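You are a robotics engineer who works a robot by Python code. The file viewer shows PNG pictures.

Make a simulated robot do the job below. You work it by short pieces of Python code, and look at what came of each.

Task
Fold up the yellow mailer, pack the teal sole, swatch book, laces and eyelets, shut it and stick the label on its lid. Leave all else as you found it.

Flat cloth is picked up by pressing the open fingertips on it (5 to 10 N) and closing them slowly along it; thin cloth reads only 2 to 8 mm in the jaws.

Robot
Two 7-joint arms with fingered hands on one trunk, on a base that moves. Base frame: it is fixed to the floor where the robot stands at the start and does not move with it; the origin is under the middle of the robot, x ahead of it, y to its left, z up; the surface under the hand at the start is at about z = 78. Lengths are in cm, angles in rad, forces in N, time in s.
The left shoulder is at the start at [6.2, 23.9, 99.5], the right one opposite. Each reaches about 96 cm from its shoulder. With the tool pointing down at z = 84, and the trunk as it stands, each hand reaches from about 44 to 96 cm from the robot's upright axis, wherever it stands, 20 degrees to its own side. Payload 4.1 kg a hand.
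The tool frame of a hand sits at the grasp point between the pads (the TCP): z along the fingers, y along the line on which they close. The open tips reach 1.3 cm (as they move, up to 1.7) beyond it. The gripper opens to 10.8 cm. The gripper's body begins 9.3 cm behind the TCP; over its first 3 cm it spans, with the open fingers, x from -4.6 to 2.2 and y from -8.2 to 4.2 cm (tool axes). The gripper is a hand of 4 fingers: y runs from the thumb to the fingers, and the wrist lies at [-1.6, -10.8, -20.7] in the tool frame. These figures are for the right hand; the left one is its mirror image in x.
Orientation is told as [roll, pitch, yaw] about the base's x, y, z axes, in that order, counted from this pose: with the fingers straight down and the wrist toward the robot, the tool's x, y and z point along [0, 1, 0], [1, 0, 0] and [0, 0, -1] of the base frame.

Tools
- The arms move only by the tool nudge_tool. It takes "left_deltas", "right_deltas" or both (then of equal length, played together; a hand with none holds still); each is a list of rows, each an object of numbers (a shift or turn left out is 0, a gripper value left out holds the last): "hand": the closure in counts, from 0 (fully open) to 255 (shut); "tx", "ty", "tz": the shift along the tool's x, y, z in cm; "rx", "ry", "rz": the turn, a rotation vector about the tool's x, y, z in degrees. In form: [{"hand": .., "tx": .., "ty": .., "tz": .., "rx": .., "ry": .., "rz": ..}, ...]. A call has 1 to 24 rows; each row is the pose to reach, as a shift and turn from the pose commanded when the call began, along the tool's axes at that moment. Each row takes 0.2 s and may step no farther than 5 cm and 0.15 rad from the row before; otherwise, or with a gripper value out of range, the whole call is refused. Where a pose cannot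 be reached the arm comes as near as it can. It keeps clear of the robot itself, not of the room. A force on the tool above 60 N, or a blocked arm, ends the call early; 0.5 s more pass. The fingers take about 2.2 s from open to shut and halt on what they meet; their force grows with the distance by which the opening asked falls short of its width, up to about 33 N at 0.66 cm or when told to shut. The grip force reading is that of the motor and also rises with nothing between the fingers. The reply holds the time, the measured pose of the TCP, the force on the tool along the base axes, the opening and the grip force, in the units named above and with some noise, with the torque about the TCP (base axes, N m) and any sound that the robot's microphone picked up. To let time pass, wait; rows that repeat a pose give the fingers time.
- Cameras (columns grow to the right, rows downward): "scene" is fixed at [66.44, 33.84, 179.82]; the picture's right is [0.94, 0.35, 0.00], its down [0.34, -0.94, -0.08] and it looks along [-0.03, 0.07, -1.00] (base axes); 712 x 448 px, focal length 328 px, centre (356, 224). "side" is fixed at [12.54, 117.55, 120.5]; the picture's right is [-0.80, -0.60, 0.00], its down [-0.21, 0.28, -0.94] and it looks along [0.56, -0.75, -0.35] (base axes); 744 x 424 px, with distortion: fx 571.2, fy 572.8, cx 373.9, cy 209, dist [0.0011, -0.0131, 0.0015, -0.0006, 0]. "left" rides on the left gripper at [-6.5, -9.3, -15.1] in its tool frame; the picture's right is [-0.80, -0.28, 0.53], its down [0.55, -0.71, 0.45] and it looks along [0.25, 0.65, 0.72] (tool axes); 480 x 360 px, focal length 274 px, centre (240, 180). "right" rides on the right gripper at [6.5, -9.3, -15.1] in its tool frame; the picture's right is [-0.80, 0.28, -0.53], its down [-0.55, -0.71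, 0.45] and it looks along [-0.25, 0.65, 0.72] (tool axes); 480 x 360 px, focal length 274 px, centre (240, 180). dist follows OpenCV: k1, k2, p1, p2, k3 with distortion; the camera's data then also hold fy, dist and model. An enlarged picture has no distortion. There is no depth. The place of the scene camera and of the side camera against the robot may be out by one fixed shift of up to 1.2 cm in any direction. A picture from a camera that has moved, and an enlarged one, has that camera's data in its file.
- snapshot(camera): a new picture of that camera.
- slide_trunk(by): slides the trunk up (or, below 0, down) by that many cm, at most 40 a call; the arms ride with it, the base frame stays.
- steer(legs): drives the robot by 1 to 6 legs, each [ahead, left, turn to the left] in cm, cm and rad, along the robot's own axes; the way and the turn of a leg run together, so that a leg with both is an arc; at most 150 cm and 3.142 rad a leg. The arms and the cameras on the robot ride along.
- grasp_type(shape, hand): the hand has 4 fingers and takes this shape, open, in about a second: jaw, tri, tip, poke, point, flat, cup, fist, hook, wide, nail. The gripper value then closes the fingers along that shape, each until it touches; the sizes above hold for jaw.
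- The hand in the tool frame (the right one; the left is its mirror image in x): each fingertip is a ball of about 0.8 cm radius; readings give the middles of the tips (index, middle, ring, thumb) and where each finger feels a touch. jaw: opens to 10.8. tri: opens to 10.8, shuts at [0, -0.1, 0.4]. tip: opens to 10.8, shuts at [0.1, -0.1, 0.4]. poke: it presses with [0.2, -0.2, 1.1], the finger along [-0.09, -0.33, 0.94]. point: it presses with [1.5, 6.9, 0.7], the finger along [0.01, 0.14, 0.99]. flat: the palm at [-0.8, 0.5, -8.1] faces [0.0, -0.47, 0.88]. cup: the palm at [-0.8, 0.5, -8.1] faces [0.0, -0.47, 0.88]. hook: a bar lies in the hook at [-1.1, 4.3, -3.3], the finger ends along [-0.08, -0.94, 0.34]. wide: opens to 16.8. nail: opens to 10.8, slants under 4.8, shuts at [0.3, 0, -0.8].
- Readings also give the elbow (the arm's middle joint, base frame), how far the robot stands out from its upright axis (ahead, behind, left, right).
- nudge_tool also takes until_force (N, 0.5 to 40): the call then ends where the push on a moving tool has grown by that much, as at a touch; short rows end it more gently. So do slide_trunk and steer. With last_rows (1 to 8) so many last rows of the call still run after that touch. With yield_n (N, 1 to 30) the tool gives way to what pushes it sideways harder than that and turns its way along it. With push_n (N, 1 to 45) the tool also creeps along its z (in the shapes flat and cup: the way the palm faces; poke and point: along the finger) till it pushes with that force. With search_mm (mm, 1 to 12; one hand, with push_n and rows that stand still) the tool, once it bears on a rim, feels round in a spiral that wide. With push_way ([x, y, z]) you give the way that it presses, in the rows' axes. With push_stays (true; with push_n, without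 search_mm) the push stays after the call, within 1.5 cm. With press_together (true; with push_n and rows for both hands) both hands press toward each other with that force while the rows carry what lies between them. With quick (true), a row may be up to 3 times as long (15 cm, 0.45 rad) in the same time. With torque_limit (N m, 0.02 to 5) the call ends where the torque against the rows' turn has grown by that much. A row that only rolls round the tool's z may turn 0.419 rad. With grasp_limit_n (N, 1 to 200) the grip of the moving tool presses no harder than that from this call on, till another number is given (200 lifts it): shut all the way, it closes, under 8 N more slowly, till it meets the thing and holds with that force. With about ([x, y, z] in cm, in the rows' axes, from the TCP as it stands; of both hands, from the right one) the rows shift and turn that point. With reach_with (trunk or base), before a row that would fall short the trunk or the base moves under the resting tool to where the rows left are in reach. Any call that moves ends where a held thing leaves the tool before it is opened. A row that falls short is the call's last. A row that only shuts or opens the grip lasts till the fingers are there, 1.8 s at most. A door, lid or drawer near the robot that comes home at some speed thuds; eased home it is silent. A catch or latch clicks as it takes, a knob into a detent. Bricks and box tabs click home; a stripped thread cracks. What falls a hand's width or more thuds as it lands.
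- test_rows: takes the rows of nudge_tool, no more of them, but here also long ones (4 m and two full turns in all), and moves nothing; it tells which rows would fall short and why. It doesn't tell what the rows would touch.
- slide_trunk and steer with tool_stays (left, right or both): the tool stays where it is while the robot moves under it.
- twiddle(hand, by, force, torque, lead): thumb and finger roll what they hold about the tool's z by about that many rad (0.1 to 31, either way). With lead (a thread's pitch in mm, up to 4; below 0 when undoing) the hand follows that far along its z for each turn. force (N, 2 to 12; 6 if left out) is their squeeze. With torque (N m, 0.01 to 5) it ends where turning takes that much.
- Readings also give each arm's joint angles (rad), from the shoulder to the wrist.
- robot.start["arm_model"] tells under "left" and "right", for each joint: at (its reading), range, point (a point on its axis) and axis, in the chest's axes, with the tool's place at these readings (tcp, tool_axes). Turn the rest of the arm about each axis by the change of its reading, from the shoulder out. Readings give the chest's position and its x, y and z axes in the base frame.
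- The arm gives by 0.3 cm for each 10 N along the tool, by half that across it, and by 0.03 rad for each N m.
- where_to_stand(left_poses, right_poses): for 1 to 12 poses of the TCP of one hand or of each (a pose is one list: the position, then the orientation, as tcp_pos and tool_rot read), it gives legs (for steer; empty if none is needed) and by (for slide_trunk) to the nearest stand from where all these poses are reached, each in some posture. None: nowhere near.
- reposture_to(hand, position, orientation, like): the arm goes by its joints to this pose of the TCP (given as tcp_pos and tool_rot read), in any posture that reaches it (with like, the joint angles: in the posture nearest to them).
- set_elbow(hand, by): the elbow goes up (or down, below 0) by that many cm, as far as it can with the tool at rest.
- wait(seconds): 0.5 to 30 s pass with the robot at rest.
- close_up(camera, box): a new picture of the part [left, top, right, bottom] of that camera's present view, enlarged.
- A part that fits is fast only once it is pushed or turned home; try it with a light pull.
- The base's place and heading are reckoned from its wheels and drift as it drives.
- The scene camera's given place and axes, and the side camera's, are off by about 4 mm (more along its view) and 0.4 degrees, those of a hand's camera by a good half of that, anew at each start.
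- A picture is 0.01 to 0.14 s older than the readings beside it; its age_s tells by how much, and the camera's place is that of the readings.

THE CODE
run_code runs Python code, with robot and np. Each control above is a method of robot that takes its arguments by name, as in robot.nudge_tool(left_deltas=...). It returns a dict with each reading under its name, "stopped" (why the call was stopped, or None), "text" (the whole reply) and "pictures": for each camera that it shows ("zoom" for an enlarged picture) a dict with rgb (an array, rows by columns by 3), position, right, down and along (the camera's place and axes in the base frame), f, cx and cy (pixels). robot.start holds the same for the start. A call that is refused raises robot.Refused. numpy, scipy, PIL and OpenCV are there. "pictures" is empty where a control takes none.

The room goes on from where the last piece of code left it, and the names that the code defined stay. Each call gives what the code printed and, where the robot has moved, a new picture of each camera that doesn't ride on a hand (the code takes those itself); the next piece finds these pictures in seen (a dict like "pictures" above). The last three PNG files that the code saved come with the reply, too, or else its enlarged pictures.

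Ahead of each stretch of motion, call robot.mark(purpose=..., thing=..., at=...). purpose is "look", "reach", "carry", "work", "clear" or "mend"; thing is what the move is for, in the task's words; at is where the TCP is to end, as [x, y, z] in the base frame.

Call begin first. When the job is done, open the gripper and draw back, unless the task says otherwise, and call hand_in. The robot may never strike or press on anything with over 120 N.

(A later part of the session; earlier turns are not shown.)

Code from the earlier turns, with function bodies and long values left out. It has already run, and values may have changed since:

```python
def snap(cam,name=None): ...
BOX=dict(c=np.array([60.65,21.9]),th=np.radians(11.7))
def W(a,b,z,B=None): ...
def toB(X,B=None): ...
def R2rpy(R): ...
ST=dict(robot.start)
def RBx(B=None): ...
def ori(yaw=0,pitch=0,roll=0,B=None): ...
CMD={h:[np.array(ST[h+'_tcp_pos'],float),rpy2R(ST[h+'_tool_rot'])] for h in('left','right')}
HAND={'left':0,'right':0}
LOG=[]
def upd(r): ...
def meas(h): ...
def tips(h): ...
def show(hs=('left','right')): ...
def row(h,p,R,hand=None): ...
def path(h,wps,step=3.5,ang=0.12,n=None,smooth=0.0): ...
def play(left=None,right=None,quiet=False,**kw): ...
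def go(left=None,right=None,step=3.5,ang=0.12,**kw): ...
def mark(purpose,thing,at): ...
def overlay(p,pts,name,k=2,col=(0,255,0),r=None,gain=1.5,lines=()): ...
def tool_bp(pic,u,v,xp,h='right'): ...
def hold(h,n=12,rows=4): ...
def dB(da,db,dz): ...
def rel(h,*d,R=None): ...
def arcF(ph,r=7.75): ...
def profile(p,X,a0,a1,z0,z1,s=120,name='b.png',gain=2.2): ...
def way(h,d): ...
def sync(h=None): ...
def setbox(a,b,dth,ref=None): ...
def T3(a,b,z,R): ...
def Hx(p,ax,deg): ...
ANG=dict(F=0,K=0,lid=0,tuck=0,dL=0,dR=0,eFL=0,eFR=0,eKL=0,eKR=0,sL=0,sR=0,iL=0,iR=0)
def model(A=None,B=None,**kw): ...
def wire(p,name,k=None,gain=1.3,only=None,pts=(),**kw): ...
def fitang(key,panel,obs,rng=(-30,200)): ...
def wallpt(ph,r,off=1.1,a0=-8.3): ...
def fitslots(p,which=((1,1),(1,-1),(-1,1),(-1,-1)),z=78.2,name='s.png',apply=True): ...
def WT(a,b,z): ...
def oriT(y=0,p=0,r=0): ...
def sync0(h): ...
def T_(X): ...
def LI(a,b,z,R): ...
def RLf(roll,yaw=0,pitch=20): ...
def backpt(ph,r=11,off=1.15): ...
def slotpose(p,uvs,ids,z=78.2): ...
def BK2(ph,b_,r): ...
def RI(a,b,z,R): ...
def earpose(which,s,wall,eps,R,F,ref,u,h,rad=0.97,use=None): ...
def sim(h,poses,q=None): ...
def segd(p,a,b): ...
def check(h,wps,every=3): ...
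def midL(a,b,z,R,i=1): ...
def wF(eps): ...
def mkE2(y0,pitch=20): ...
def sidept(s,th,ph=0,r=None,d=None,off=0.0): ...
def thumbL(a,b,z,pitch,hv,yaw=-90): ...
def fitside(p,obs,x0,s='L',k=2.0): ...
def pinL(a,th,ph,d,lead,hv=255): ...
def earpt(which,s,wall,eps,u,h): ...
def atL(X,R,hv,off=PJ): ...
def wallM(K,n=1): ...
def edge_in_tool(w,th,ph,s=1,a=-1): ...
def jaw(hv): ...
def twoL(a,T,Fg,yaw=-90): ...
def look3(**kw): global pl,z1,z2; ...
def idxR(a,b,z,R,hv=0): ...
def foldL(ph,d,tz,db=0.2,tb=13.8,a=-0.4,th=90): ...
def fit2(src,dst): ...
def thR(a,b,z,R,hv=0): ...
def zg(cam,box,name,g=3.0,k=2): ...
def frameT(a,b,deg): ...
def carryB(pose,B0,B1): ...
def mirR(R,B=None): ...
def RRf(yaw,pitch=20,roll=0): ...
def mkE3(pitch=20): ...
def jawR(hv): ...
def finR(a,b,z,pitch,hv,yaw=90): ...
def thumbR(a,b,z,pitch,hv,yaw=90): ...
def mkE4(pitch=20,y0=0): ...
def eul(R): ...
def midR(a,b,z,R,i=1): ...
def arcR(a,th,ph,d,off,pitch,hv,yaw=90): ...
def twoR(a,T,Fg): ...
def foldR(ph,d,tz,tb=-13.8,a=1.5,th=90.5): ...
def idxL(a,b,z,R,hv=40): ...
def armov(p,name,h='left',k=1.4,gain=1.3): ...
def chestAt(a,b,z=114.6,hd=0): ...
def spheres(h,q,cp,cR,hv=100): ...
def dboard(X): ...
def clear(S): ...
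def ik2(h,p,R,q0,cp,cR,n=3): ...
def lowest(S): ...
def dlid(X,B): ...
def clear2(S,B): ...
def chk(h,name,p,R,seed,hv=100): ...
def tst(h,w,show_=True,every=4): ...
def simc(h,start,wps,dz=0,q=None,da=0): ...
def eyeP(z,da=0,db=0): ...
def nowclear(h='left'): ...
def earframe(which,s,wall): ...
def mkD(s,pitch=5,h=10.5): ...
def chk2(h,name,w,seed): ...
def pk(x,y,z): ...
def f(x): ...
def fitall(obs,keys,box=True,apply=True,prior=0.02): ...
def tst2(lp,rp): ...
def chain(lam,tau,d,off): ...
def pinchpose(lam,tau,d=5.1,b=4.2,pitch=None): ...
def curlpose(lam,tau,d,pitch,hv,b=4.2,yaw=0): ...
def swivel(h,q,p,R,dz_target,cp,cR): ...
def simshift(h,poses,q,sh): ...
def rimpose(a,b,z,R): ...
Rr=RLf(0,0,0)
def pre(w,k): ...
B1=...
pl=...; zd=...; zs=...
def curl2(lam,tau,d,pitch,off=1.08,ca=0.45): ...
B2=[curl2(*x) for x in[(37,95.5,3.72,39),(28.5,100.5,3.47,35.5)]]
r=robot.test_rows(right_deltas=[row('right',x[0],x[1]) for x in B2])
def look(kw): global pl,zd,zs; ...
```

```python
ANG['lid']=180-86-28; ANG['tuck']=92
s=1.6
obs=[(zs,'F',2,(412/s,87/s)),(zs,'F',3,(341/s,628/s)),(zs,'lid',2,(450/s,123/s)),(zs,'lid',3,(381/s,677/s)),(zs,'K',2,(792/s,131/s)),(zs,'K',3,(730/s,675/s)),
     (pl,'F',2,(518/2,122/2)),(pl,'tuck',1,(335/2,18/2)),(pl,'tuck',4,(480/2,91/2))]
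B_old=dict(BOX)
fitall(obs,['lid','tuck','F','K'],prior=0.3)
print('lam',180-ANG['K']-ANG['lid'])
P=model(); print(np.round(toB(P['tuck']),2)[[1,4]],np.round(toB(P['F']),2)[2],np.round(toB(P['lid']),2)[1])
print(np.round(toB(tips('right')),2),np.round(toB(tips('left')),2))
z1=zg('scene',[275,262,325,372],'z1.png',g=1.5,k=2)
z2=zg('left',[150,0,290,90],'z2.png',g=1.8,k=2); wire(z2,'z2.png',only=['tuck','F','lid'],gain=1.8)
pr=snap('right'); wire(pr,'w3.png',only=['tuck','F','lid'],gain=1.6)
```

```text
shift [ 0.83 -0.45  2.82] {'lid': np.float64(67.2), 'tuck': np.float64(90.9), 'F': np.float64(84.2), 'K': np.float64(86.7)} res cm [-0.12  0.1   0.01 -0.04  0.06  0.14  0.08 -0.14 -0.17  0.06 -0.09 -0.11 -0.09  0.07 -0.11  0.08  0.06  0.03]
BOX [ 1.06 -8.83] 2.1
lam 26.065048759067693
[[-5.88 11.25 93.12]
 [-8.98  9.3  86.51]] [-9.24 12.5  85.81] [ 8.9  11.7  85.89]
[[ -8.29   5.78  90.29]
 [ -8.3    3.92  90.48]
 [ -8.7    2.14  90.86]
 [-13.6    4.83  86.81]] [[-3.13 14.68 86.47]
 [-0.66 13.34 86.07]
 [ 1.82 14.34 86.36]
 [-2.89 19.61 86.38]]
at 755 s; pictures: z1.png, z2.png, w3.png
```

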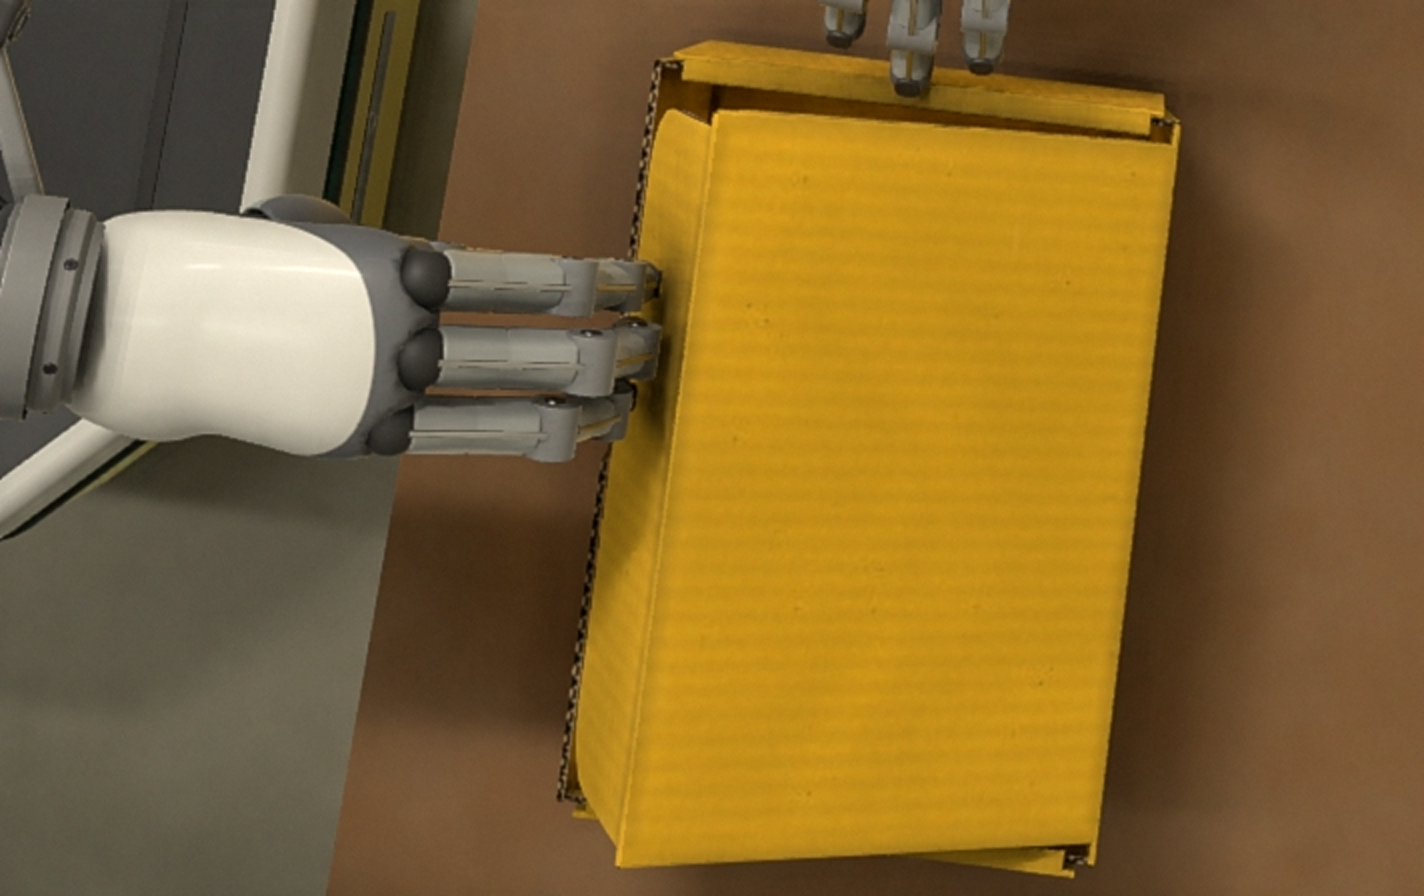

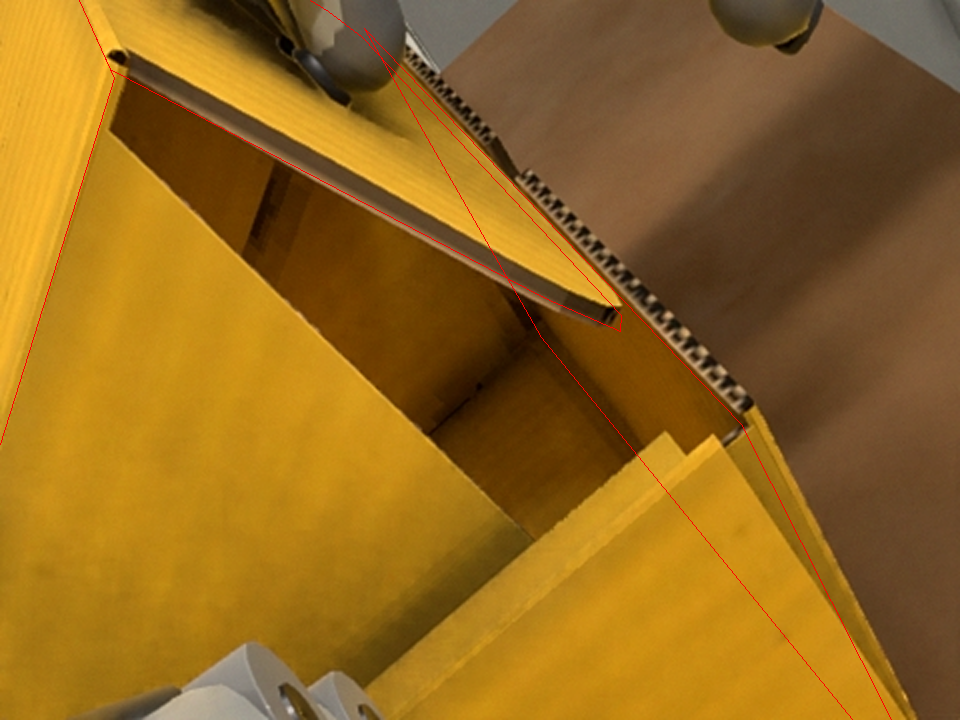

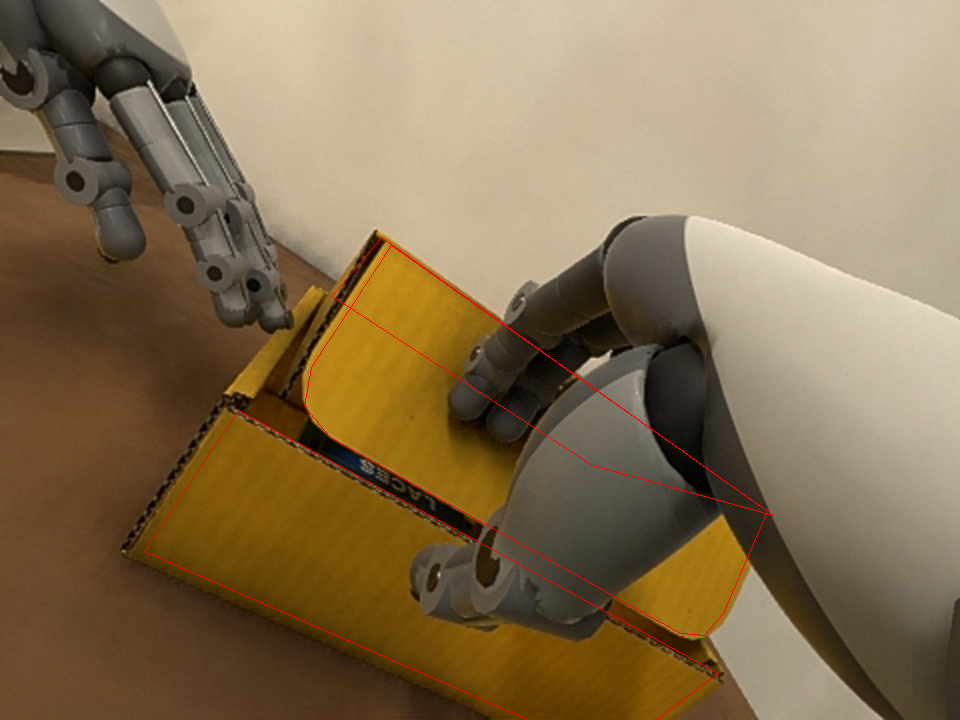

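```python
p0,R0=CMD['right']
w=[(p0+dB(0.25,0.35,-0.03),R0,140),(p0+dB(0.5,0.65,-0.15),R0,140)]
mark('work','yellow mailer (tuck in the flap)',w[-1][0])
play(right=w); show(['left'])
z1=zg('scene',[275,262,325,372],'z1.png',g=1.5,k=2)
z2=zg('left',[150,0,290,90],'z2.png',g=1.8,k=2); wire(z2,'z2.png',only=['tuck','F','lid'],gain=1.8)
zd=zg('side',[440,135,550,235],'zd.png',g=1.8,k=1.4)
```

```text
t 755.7 stopped: None
right box [-10.6    5.67  88.93] cmd [-10.08   5.82  88.93] F(box) [-4.9 -2.2  3.2] w 4.72 grip 0.1 q [ 1.67  0.37 -2.02  2.19  0.3  -1.87  2.45] elb [-20. -22. 117.]
   tips [[-7.74, 6.34, 90.41], [-7.8, 4.55, 90.42], [-8.2, 2.77, 90.79], [-13.09, 5.46, 86.73]]
   > left_still pressing with: 18
   > left_touch: [-, [1.04, 12.46, -2.19], -, -]
   > right_touch: [[1.05, 3.27, 1.34], -, -, -]
   > right joints allow a turn about the tool's z of: [0.524, -4.014]
t 755.7 stopped: None
left box [-1.29 24.68 83.05] cmd [-1.41 24.78 82.97] F(box) [ 0.7  6.  17.7] w 10.38 grip 0.2 q [ 1.01  1.04 -0.94  1.56  1.99 -1.17 -1.04] elb [-30.  52. 107.]
   tips [[-3.14, 14.58, 86.53], [-0.59, 13.22, 86.19], [1.82, 14.25, 86.43], [-2.9, 19.51, 86.41]]
   > left_still pressing with: 18
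   > left_touch: [-, [1.04, 12.46, -2.19], -, -]
   > right_touch: [[1.05, 3.27, 1.34], -, -, -]
   > right joints allow a turn about the tool's z of: [0.524, -4.014]
at 756 s; pictures: scene, side, z1.png, z2.png, zd.png
```

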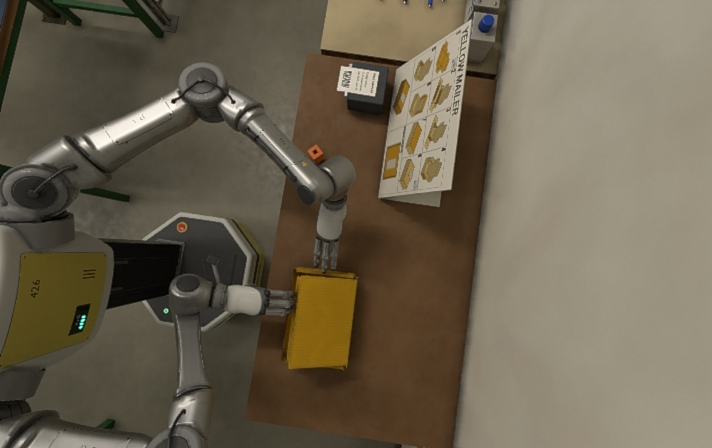

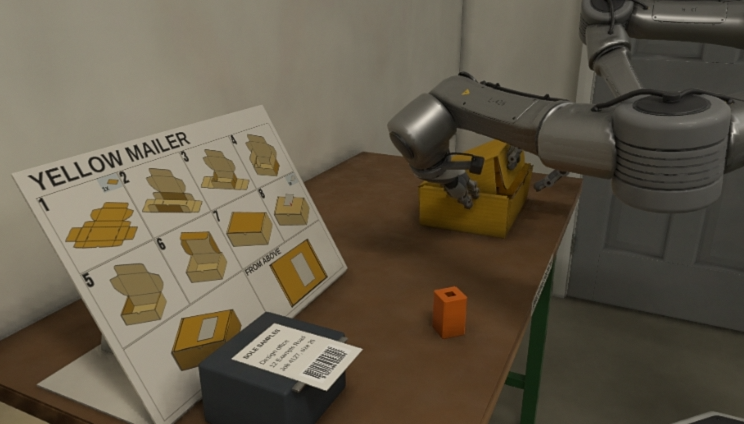

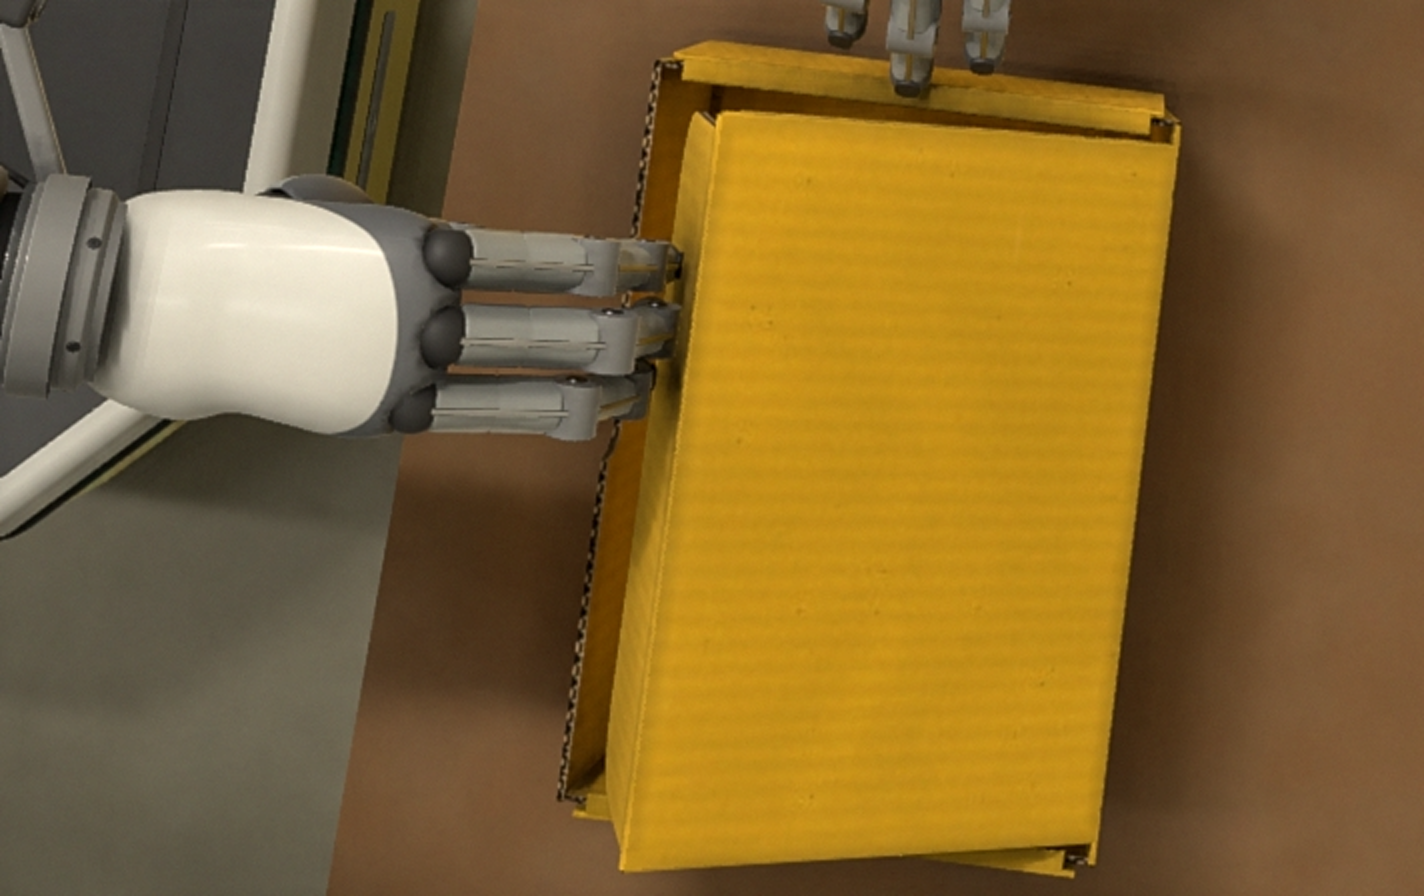

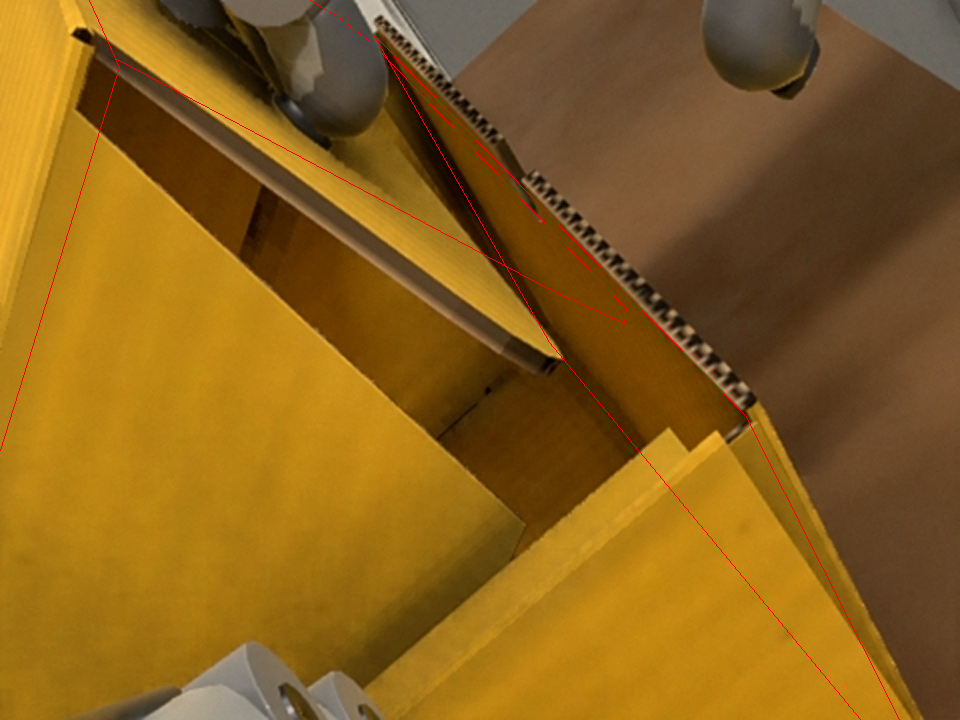

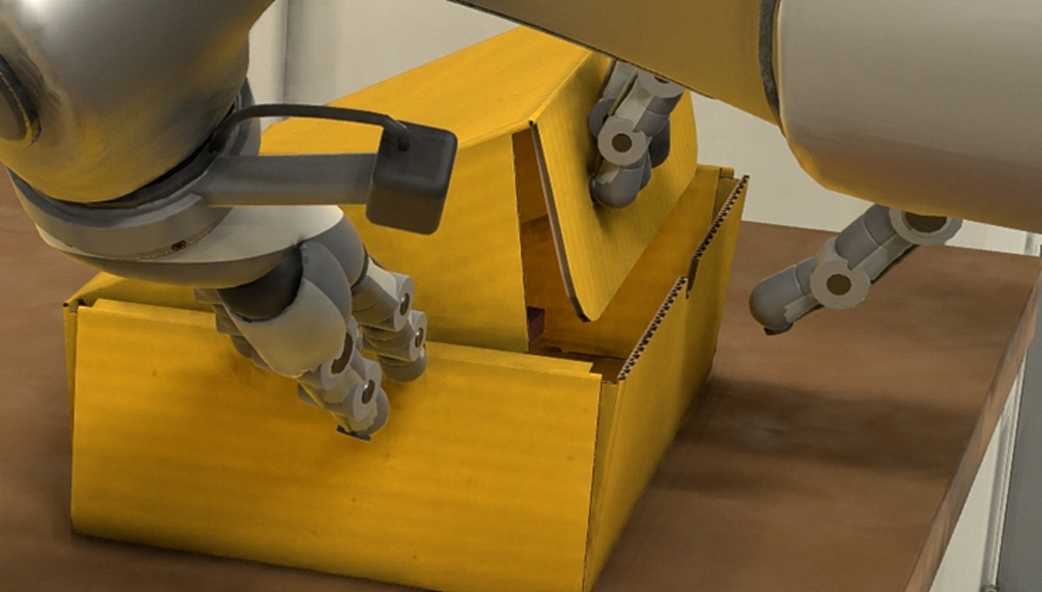

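```python
p0,R0=CMD['right']; f=jawR(140)[1]
def fpose(a,b,z,pitch,hv=140,yaw=0):
    R=ori(yaw,pitch); return (W(a,b,z)-R@jawR(hv)[1],R,hv)
print(toB(p0+R0@f))
c0=toB(p0+R0@f)
w1=[(p0+dB(-0.3,0.1,-1.3),R0,140),(p0+dB(-0.72,0.15,-2.5),R0,140)]
w2=[(p0+dB(-1.5,0.15,-2.3),R0,140),(p0+dB(-2.4,0,-1.6),R0,140)]
w3=[fpose(-9.3,4.8,92.0,28,130),fpose(-7.2,3.0,94.3,20,120),fpose(-4.3,1.5,94.0,14,110)]
r=robot.test_rows(right_deltas=[row('right',x[0],x[1]) for x in w1+w2+w3]); print(r['text'].split('\n')[0])
if 'short' not in r['text'].split('\n')[0]:
    def chainpath(h,*segs):
        sc=CMD[h]; hh=HAND[h]; out=[]
        for wps,kw in segs:
            out+=path(h,wps,**kw); CMD[h]=[out[-1][0],out[-1][1]]; HAND[h]=out[-1][2]
        CMD[h]=sc; HAND[h]=hh; return out
    pp=chainpath('right',(w1,dict(n=4)),(w2,dict(n=2)),(w3,dict(step=1.8)))
    mark('work','yellow mailer (tuck in the flap)',w3[-1][0])
    play(right=pp); show(['left'])
    z1=zg('scene',[275,262,325,372],'z1.png',g=1.5,k=1.5)
    ANG['lid']=180-86.7-19; ANG['tuck']=85
    z2=zg('left',[100,0,320,150],'z2.png',g=1.8,k=2); wire(z2,'z2.png',only=['tuck','F','lid'],gain=1.8)
    zd=zg('side',[440,135,550,235],'zd.png',g=1.8,k=1.4)
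```

```text
[-7.20911164  5.6818617  90.46283385]
every row is in reach
t 758.6 stopped: None
right box [-8.69  1.47 93.54] cmd [-8.16  1.5  93.47] F(box) [-5.8 -0.5  3.2] w 6.04 grip 0.0 q [ 1.75  0.68 -1.82  2.26  0.65 -1.44  2.15] elb [-23. -32. 124.]
   tips [[-5.04, 2.28, 94.04], [-4.78, 0.43, 94.12], [-4.93, -1.34, 94.47], [-12.48, 1.14, 92.31]]
   > left_still pressing with: 18
   > left_touch: [-, [1.08, 12.31, -2.09], -, -]
   > right_touch: [[1.32, 3.83, 1.21], -, -, -]
   > right joints allow a turn about the tool's z of: [1.047, -4.014]
t 758.6 stopped: None
left box [-1.29 24.61 82.91] cmd [-1.41 24.78 82.97] F(box) [ 1.   1.  17.5] w 10.38 grip 0.0 q [ 1.01  1.04 -0.94  1.56  1.99 -1.17 -1.03] elb [-30.  52. 107.]
   tips [[-3.13, 14.49, 86.34], [-0.51, 13.26, 85.86], [1.82, 14.17, 86.23], [-2.9, 19.42, 86.24]]
   > left_still pressing with: 18
   > left_touch: [-, [1.08, 12.31, -2.09], -, -]
   > right_touch: [[1.32, 3.83, 1.21], -, -, -]
   > right joints allow a turn about the tool's z of: [1.047, -4.014]
at 759 s; pictures: scene, side, z1.png, z2.png, zd.png
```

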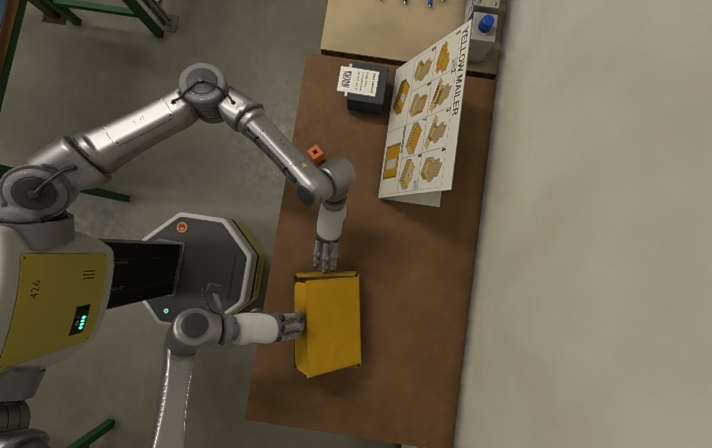

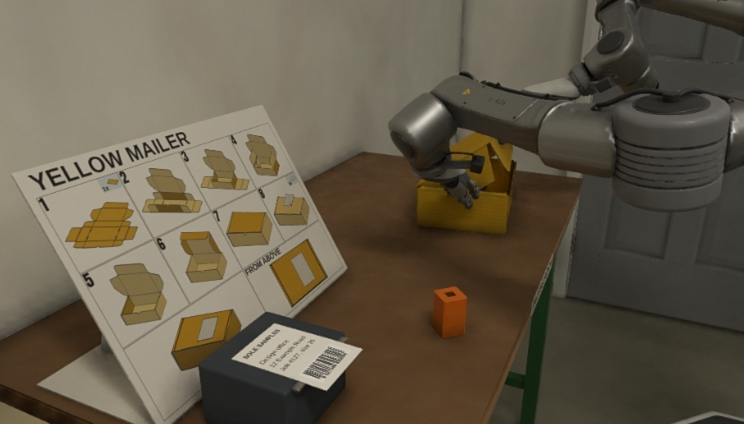

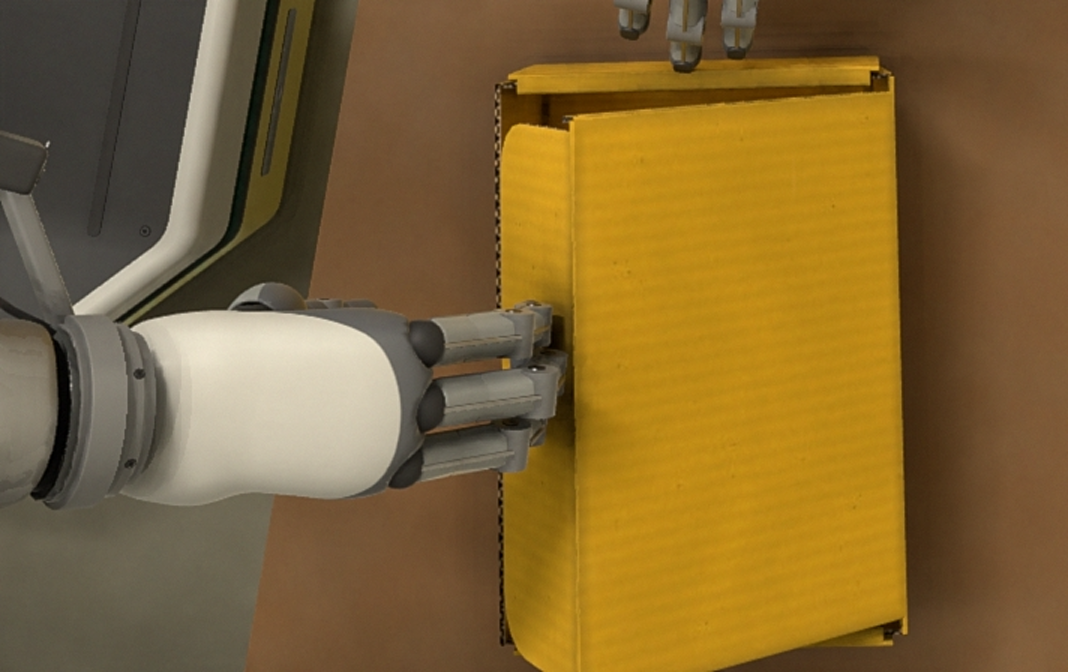

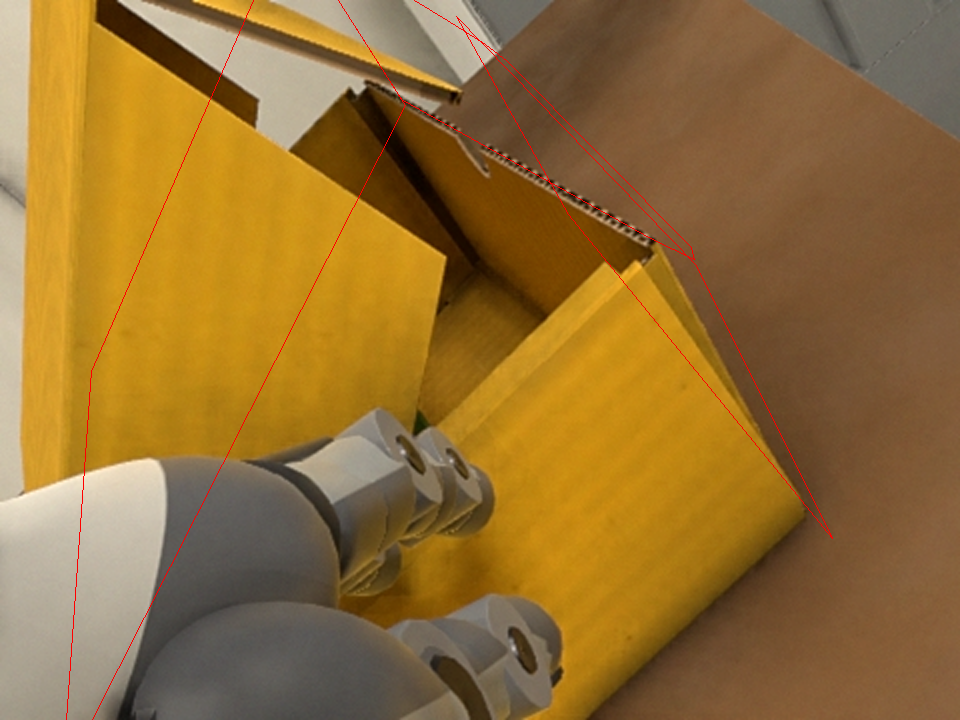

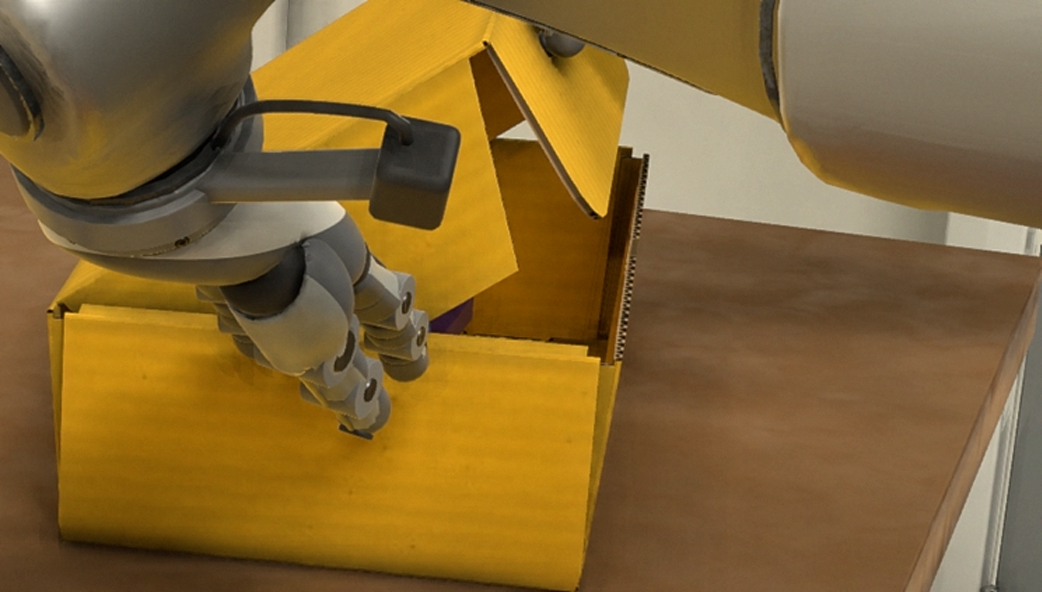

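```python
z1=zg('scene',[275,262,375,392],'z1.png',g=1.5,k=2)
pl=snap('left','l.png'); pr=snap('right','r.png')
print(ST['right_contact_force'],ST['right_torque'])
free=[(l['right_contact_force']) for l in LOG if 'right_contact_force' in l and l.get('right_touch') in (None,[None]*4,'[-, -, -, -]')][-8:]
print(free)
```

```text
[-5.5, -1.9, 3.2] [0.06, -0.09, 0.06]
[[0.5, 0.6, 0.1], [1.0, -0.2, 0.3], [0.3, 0.4, 0.9], [-0.3, 0.3, -0.3], [0.3, -0.9, 0.1], [-0.1, 0.2, 0.6], [-0.1, 0.6, 0.0], [-0.3, 0.6, -0.7]]
at 759 s; pictures: z1.png, l.png, r.png
```

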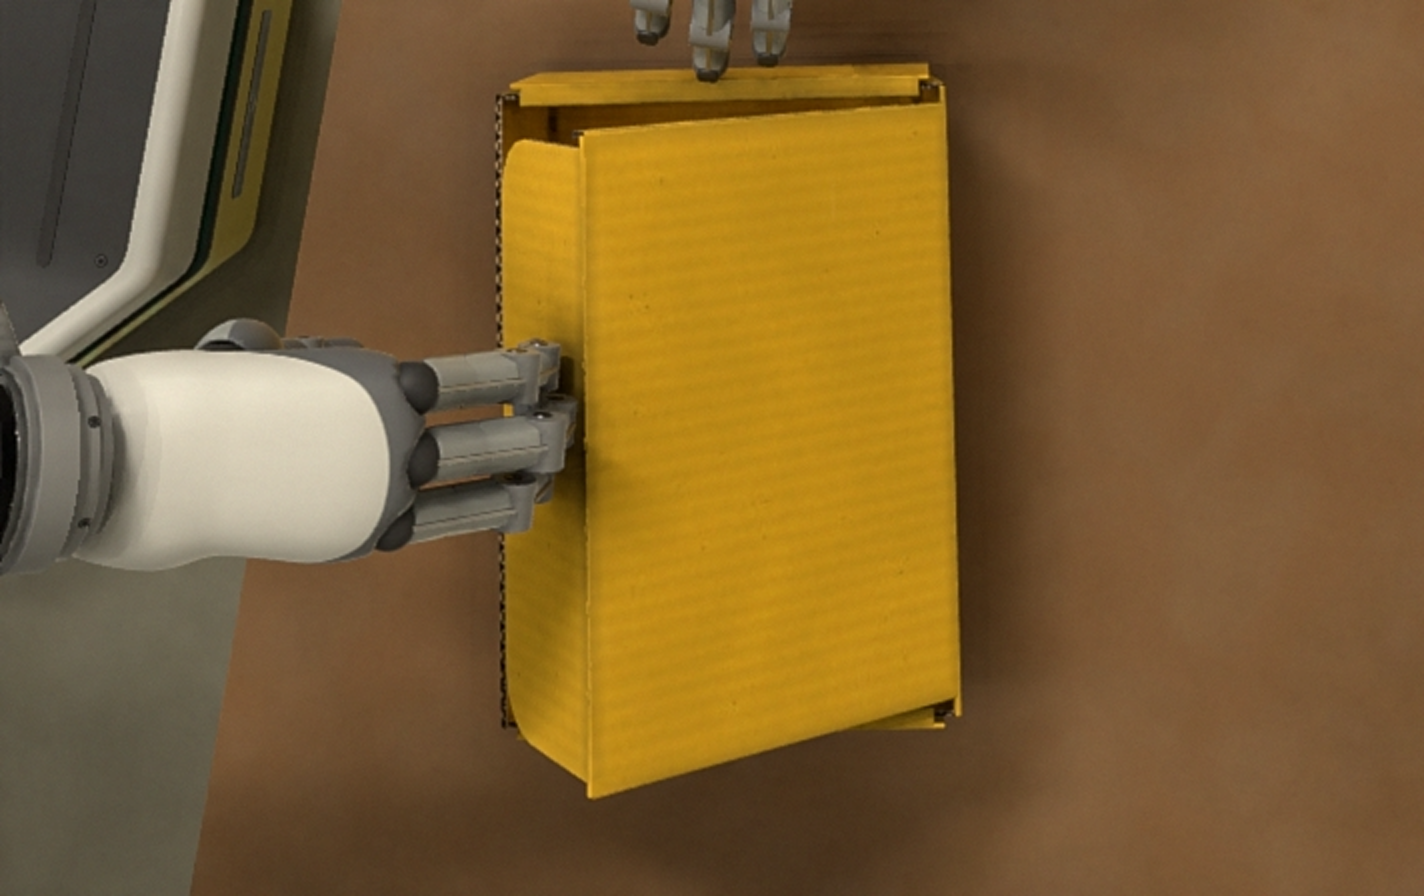

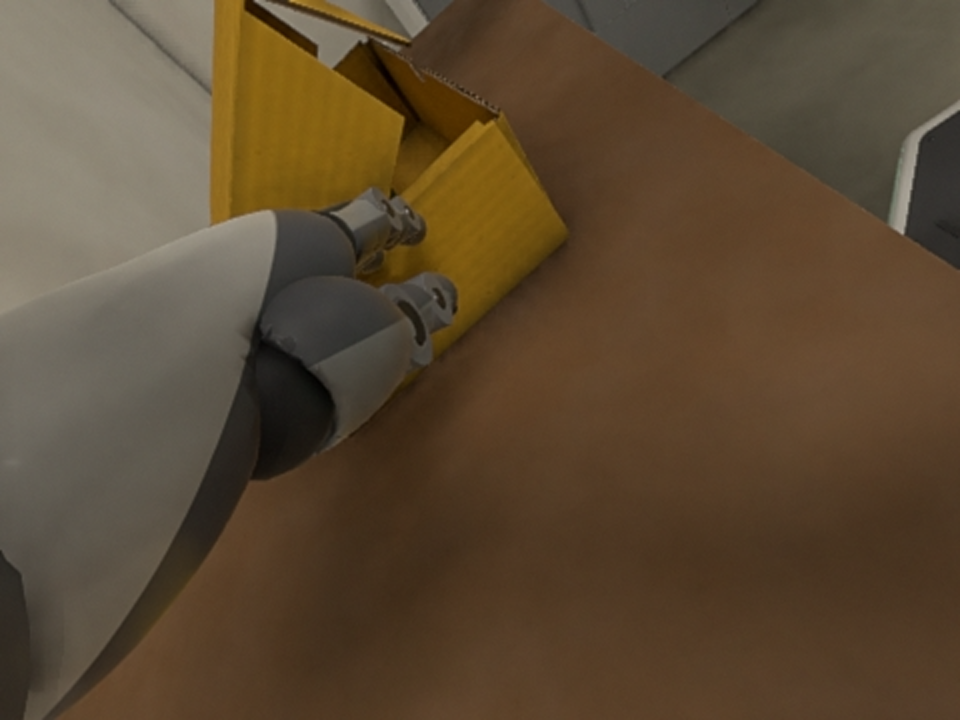

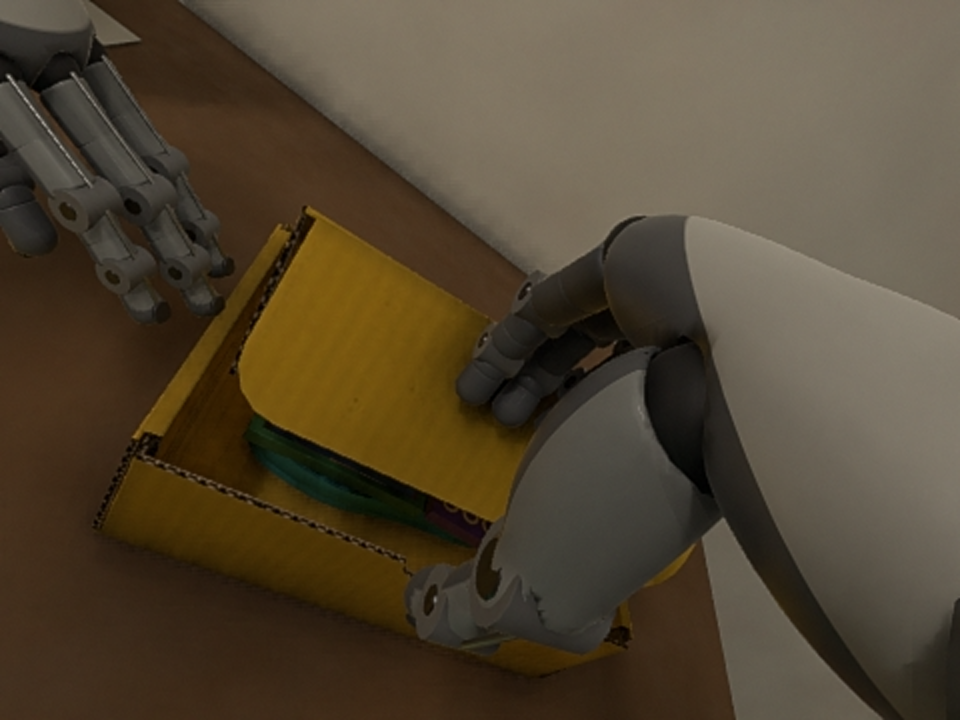

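```python
ANG['lid']=180-86.7-38; ANG['tuck']=92
obs=[(z1,'F',2,(499/2,97/2)),(z1,'F',3,(505/2,727/2)),(z1,'lid',2,(582/2,133/2)),(z1,'lid',3,(590/2,798/2)),(z1,'K',2,(943/2,87/2)),(z1,'K',3,(959/2,714/2)),
     (pl,'F',2,(499/2,113/2)),(pl,'F',3,(366/2,40/2)),(pl,'tuck',4,(412/2,42/2)),(pl,'dL',5,(404/2,118/2)),(pl,'base',1,(568/2,235/2))]
fitall(obs,['lid','tuck','F','K'],prior=0.3)
lam=180-ANG['K']-ANG['lid']; print('lam',lam)
P=model(); print(np.round(toB(P['tuck']),2)[[1,4]],np.round(toB(P['F']),2)[2],np.round(toB(P['lid']),2)[1])
print(np.round(toB(tips('right')),2),np.round(toB(tips('left')),2))
def moments(F=None,touch=None):
    p,R=meas('right'); X=toB(p+R@np.array(touch)); F=-(RBx().T@np.array(F if F is not None else ST['right_contact_force']))
    P=model(); H=toB(P['lid'][1]); C=toB(P['lid'][2])
    m=lambda O:(X[0]-O[0])*F[2]-(X[2]-O[2])*F[0]
    print('contact',np.round(X,2),'F',np.round(F,1),'Mh',round(m(H),1),'Mc',round(m(C),1))
moments(touch=[1.32,3.83,1.21])
wire(z1,'w1.png',k=1.6,only=['lid','tuck','F','K','base'],pts=np.vstack([tips('right'),tips('left')]))
wire(pl,'w2.png',only=['lid','tuck','F','K','base','dL','dR'])
z3=zg('left',[170,70,250,130],'z3.png',g=2,k=2)
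```

```text
shift [ 1.9  -0.4   7.99] {'lid': np.float64(59.4), 'tuck': np.float64(90.6), 'F': np.float64(85.7), 'K': np.float64(84.6)} res cm [-0.04  0.08  0.03 -0.06  0.01  0.2   0.08 -0.12 -0.09 -0.01 -0.04 -0.04 -0.06  0.07  0.1  -0.03  0.03  0.01 -0.03 -0.01  0.01  0.09]
BOX [ 2.98 -9.16] 10.1
lam 36.028592401950135
[[-4.12 11.25 95.54]
 [-8.35  9.3  89.59]] [-9.03 12.5  85.83] [ 9.19 11.7  85.86]
[[ -6.5    3.62  94.04]
 [ -6.51   1.76  94.12]
 [ -6.89   0.02  94.47]
 [-14.03   3.53  92.31]] [[-2.91 15.45 86.34]
 [-0.49 13.87 85.86]
 [ 1.94 14.44 86.23]
 [-2.   20.3  86.24]]
contact [-6.07  4.07 93.29] F [ 5.8 -0.3 -3.2] Mh 5.7 Mc 19.3
at 759 s; pictures: w1.png, w2.png, z3.png
```

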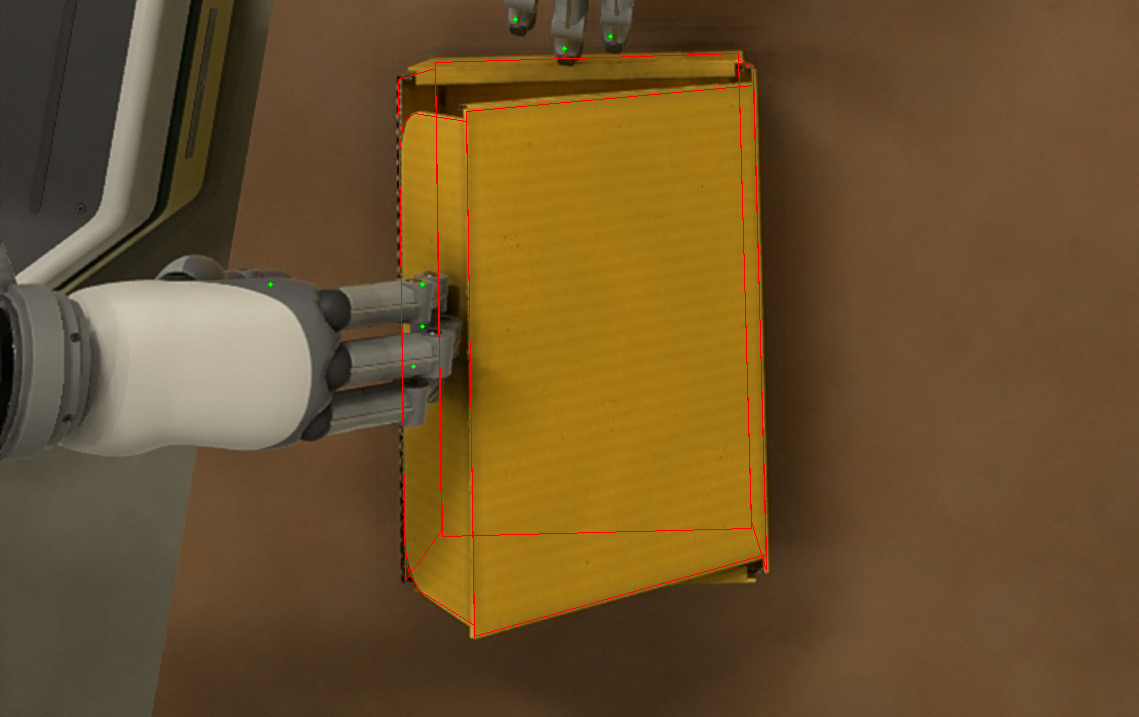

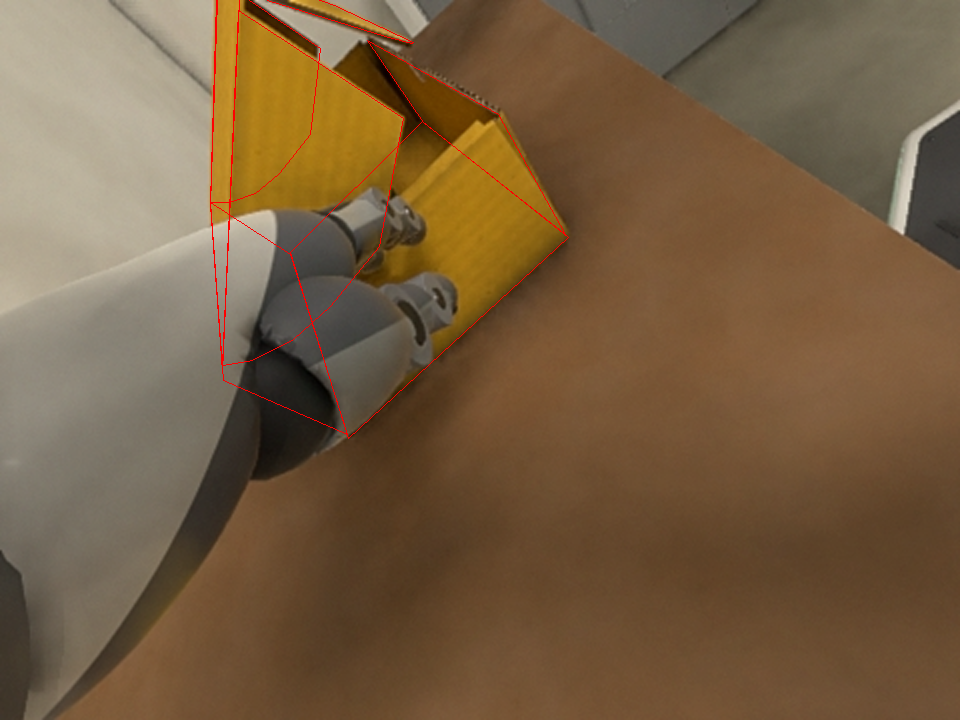

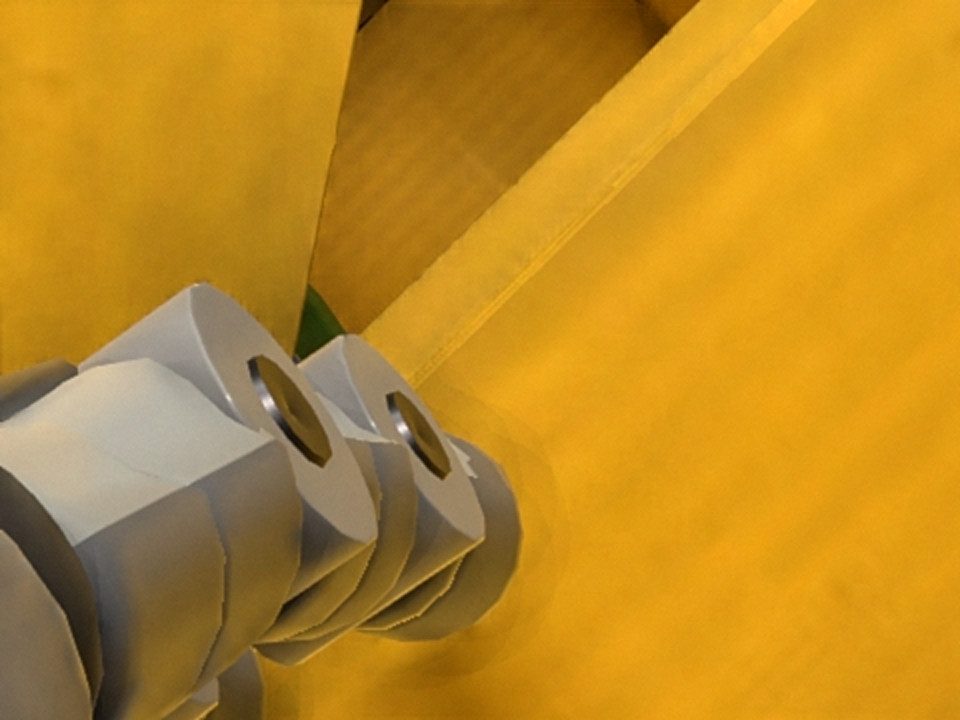

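```python
Hh=np.array([9.15,85.86])
sync('left'); CMD['left'][1]=Rr
Rr2=RLf(0,0,0)
wr=[fpose(-6.6,3.0,97.0,10,110,-6),fpose(-5.0,4.8,100.8,2,110,-3),fpose(-1.5,6.5,102.6,-8,110,0),fpose(1.2,7.0,101.6,-14,110,0)]
pr_=path('right',wr,step=1.8); N=len(pr_)
l0=(CMD['left'][0],Rr,HAND['left'])
wl=[(CMD['left'][0]+dB(0,0,2.3),Rr),rimpose(-0.5,12.4,88.2,Rr2)]
pl_=[l0]*4+path('left',wl,n=N-4)
print(N); 
if tst2(pl_,pr_):
    mark('mend','yellow mailer (take the lid by its corner)',wr[-1][0])
    play(left=pl_,right=pr_)
    z1=zg('scene',[275,262,375,392],'z1.png',g=1.5,k=2)
    pl=snap('left','l.png')
    zd=zg('side',[420,105,560,240],'zd.png',g=1.8,k=1.4)
```

```text
9
9 every row is in reach
t 761.2 stopped: None
left box [-1.74 24.02 85.94] cmd [-1.7  23.8  86.25] F(box) [-0.2  0.2 -0.3] w 10.38 grip 0.1 q [ 1.04  1.14 -0.98  1.79  1.84 -1.05 -0.65] elb [-26.  58. 109.]
   tips [[-3.1, 13.62, 88.69], [-0.53, 12.97, 87.4], [1.86, 13.51, 88.5], [-3.08, 18.55, 88.93]]
right box [ -2.59   6.83 102.72] cmd [ -2.45   7.   102.94] F(box) [ 0.4 -0.7  0.7] w 6.19 grip 0.2 q [ 1.92  0.59 -1.57  1.66  1.57 -1.22  1.31] elb [-29. -22. 129.]
   tips [[1.07, 7.78, 101.37], [1.11, 5.79, 101.36], [1.15, 4.02, 101.73], [-6.52, 6.5, 103.45]]
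   > left joints allow a turn about the tool's z of: [2.618, -3.142]
   > right joints allow a turn about the tool's z of: [1.571, -1.92]
at 761 s; pictures: scene, side, z1.png, l.png, zd.png
```

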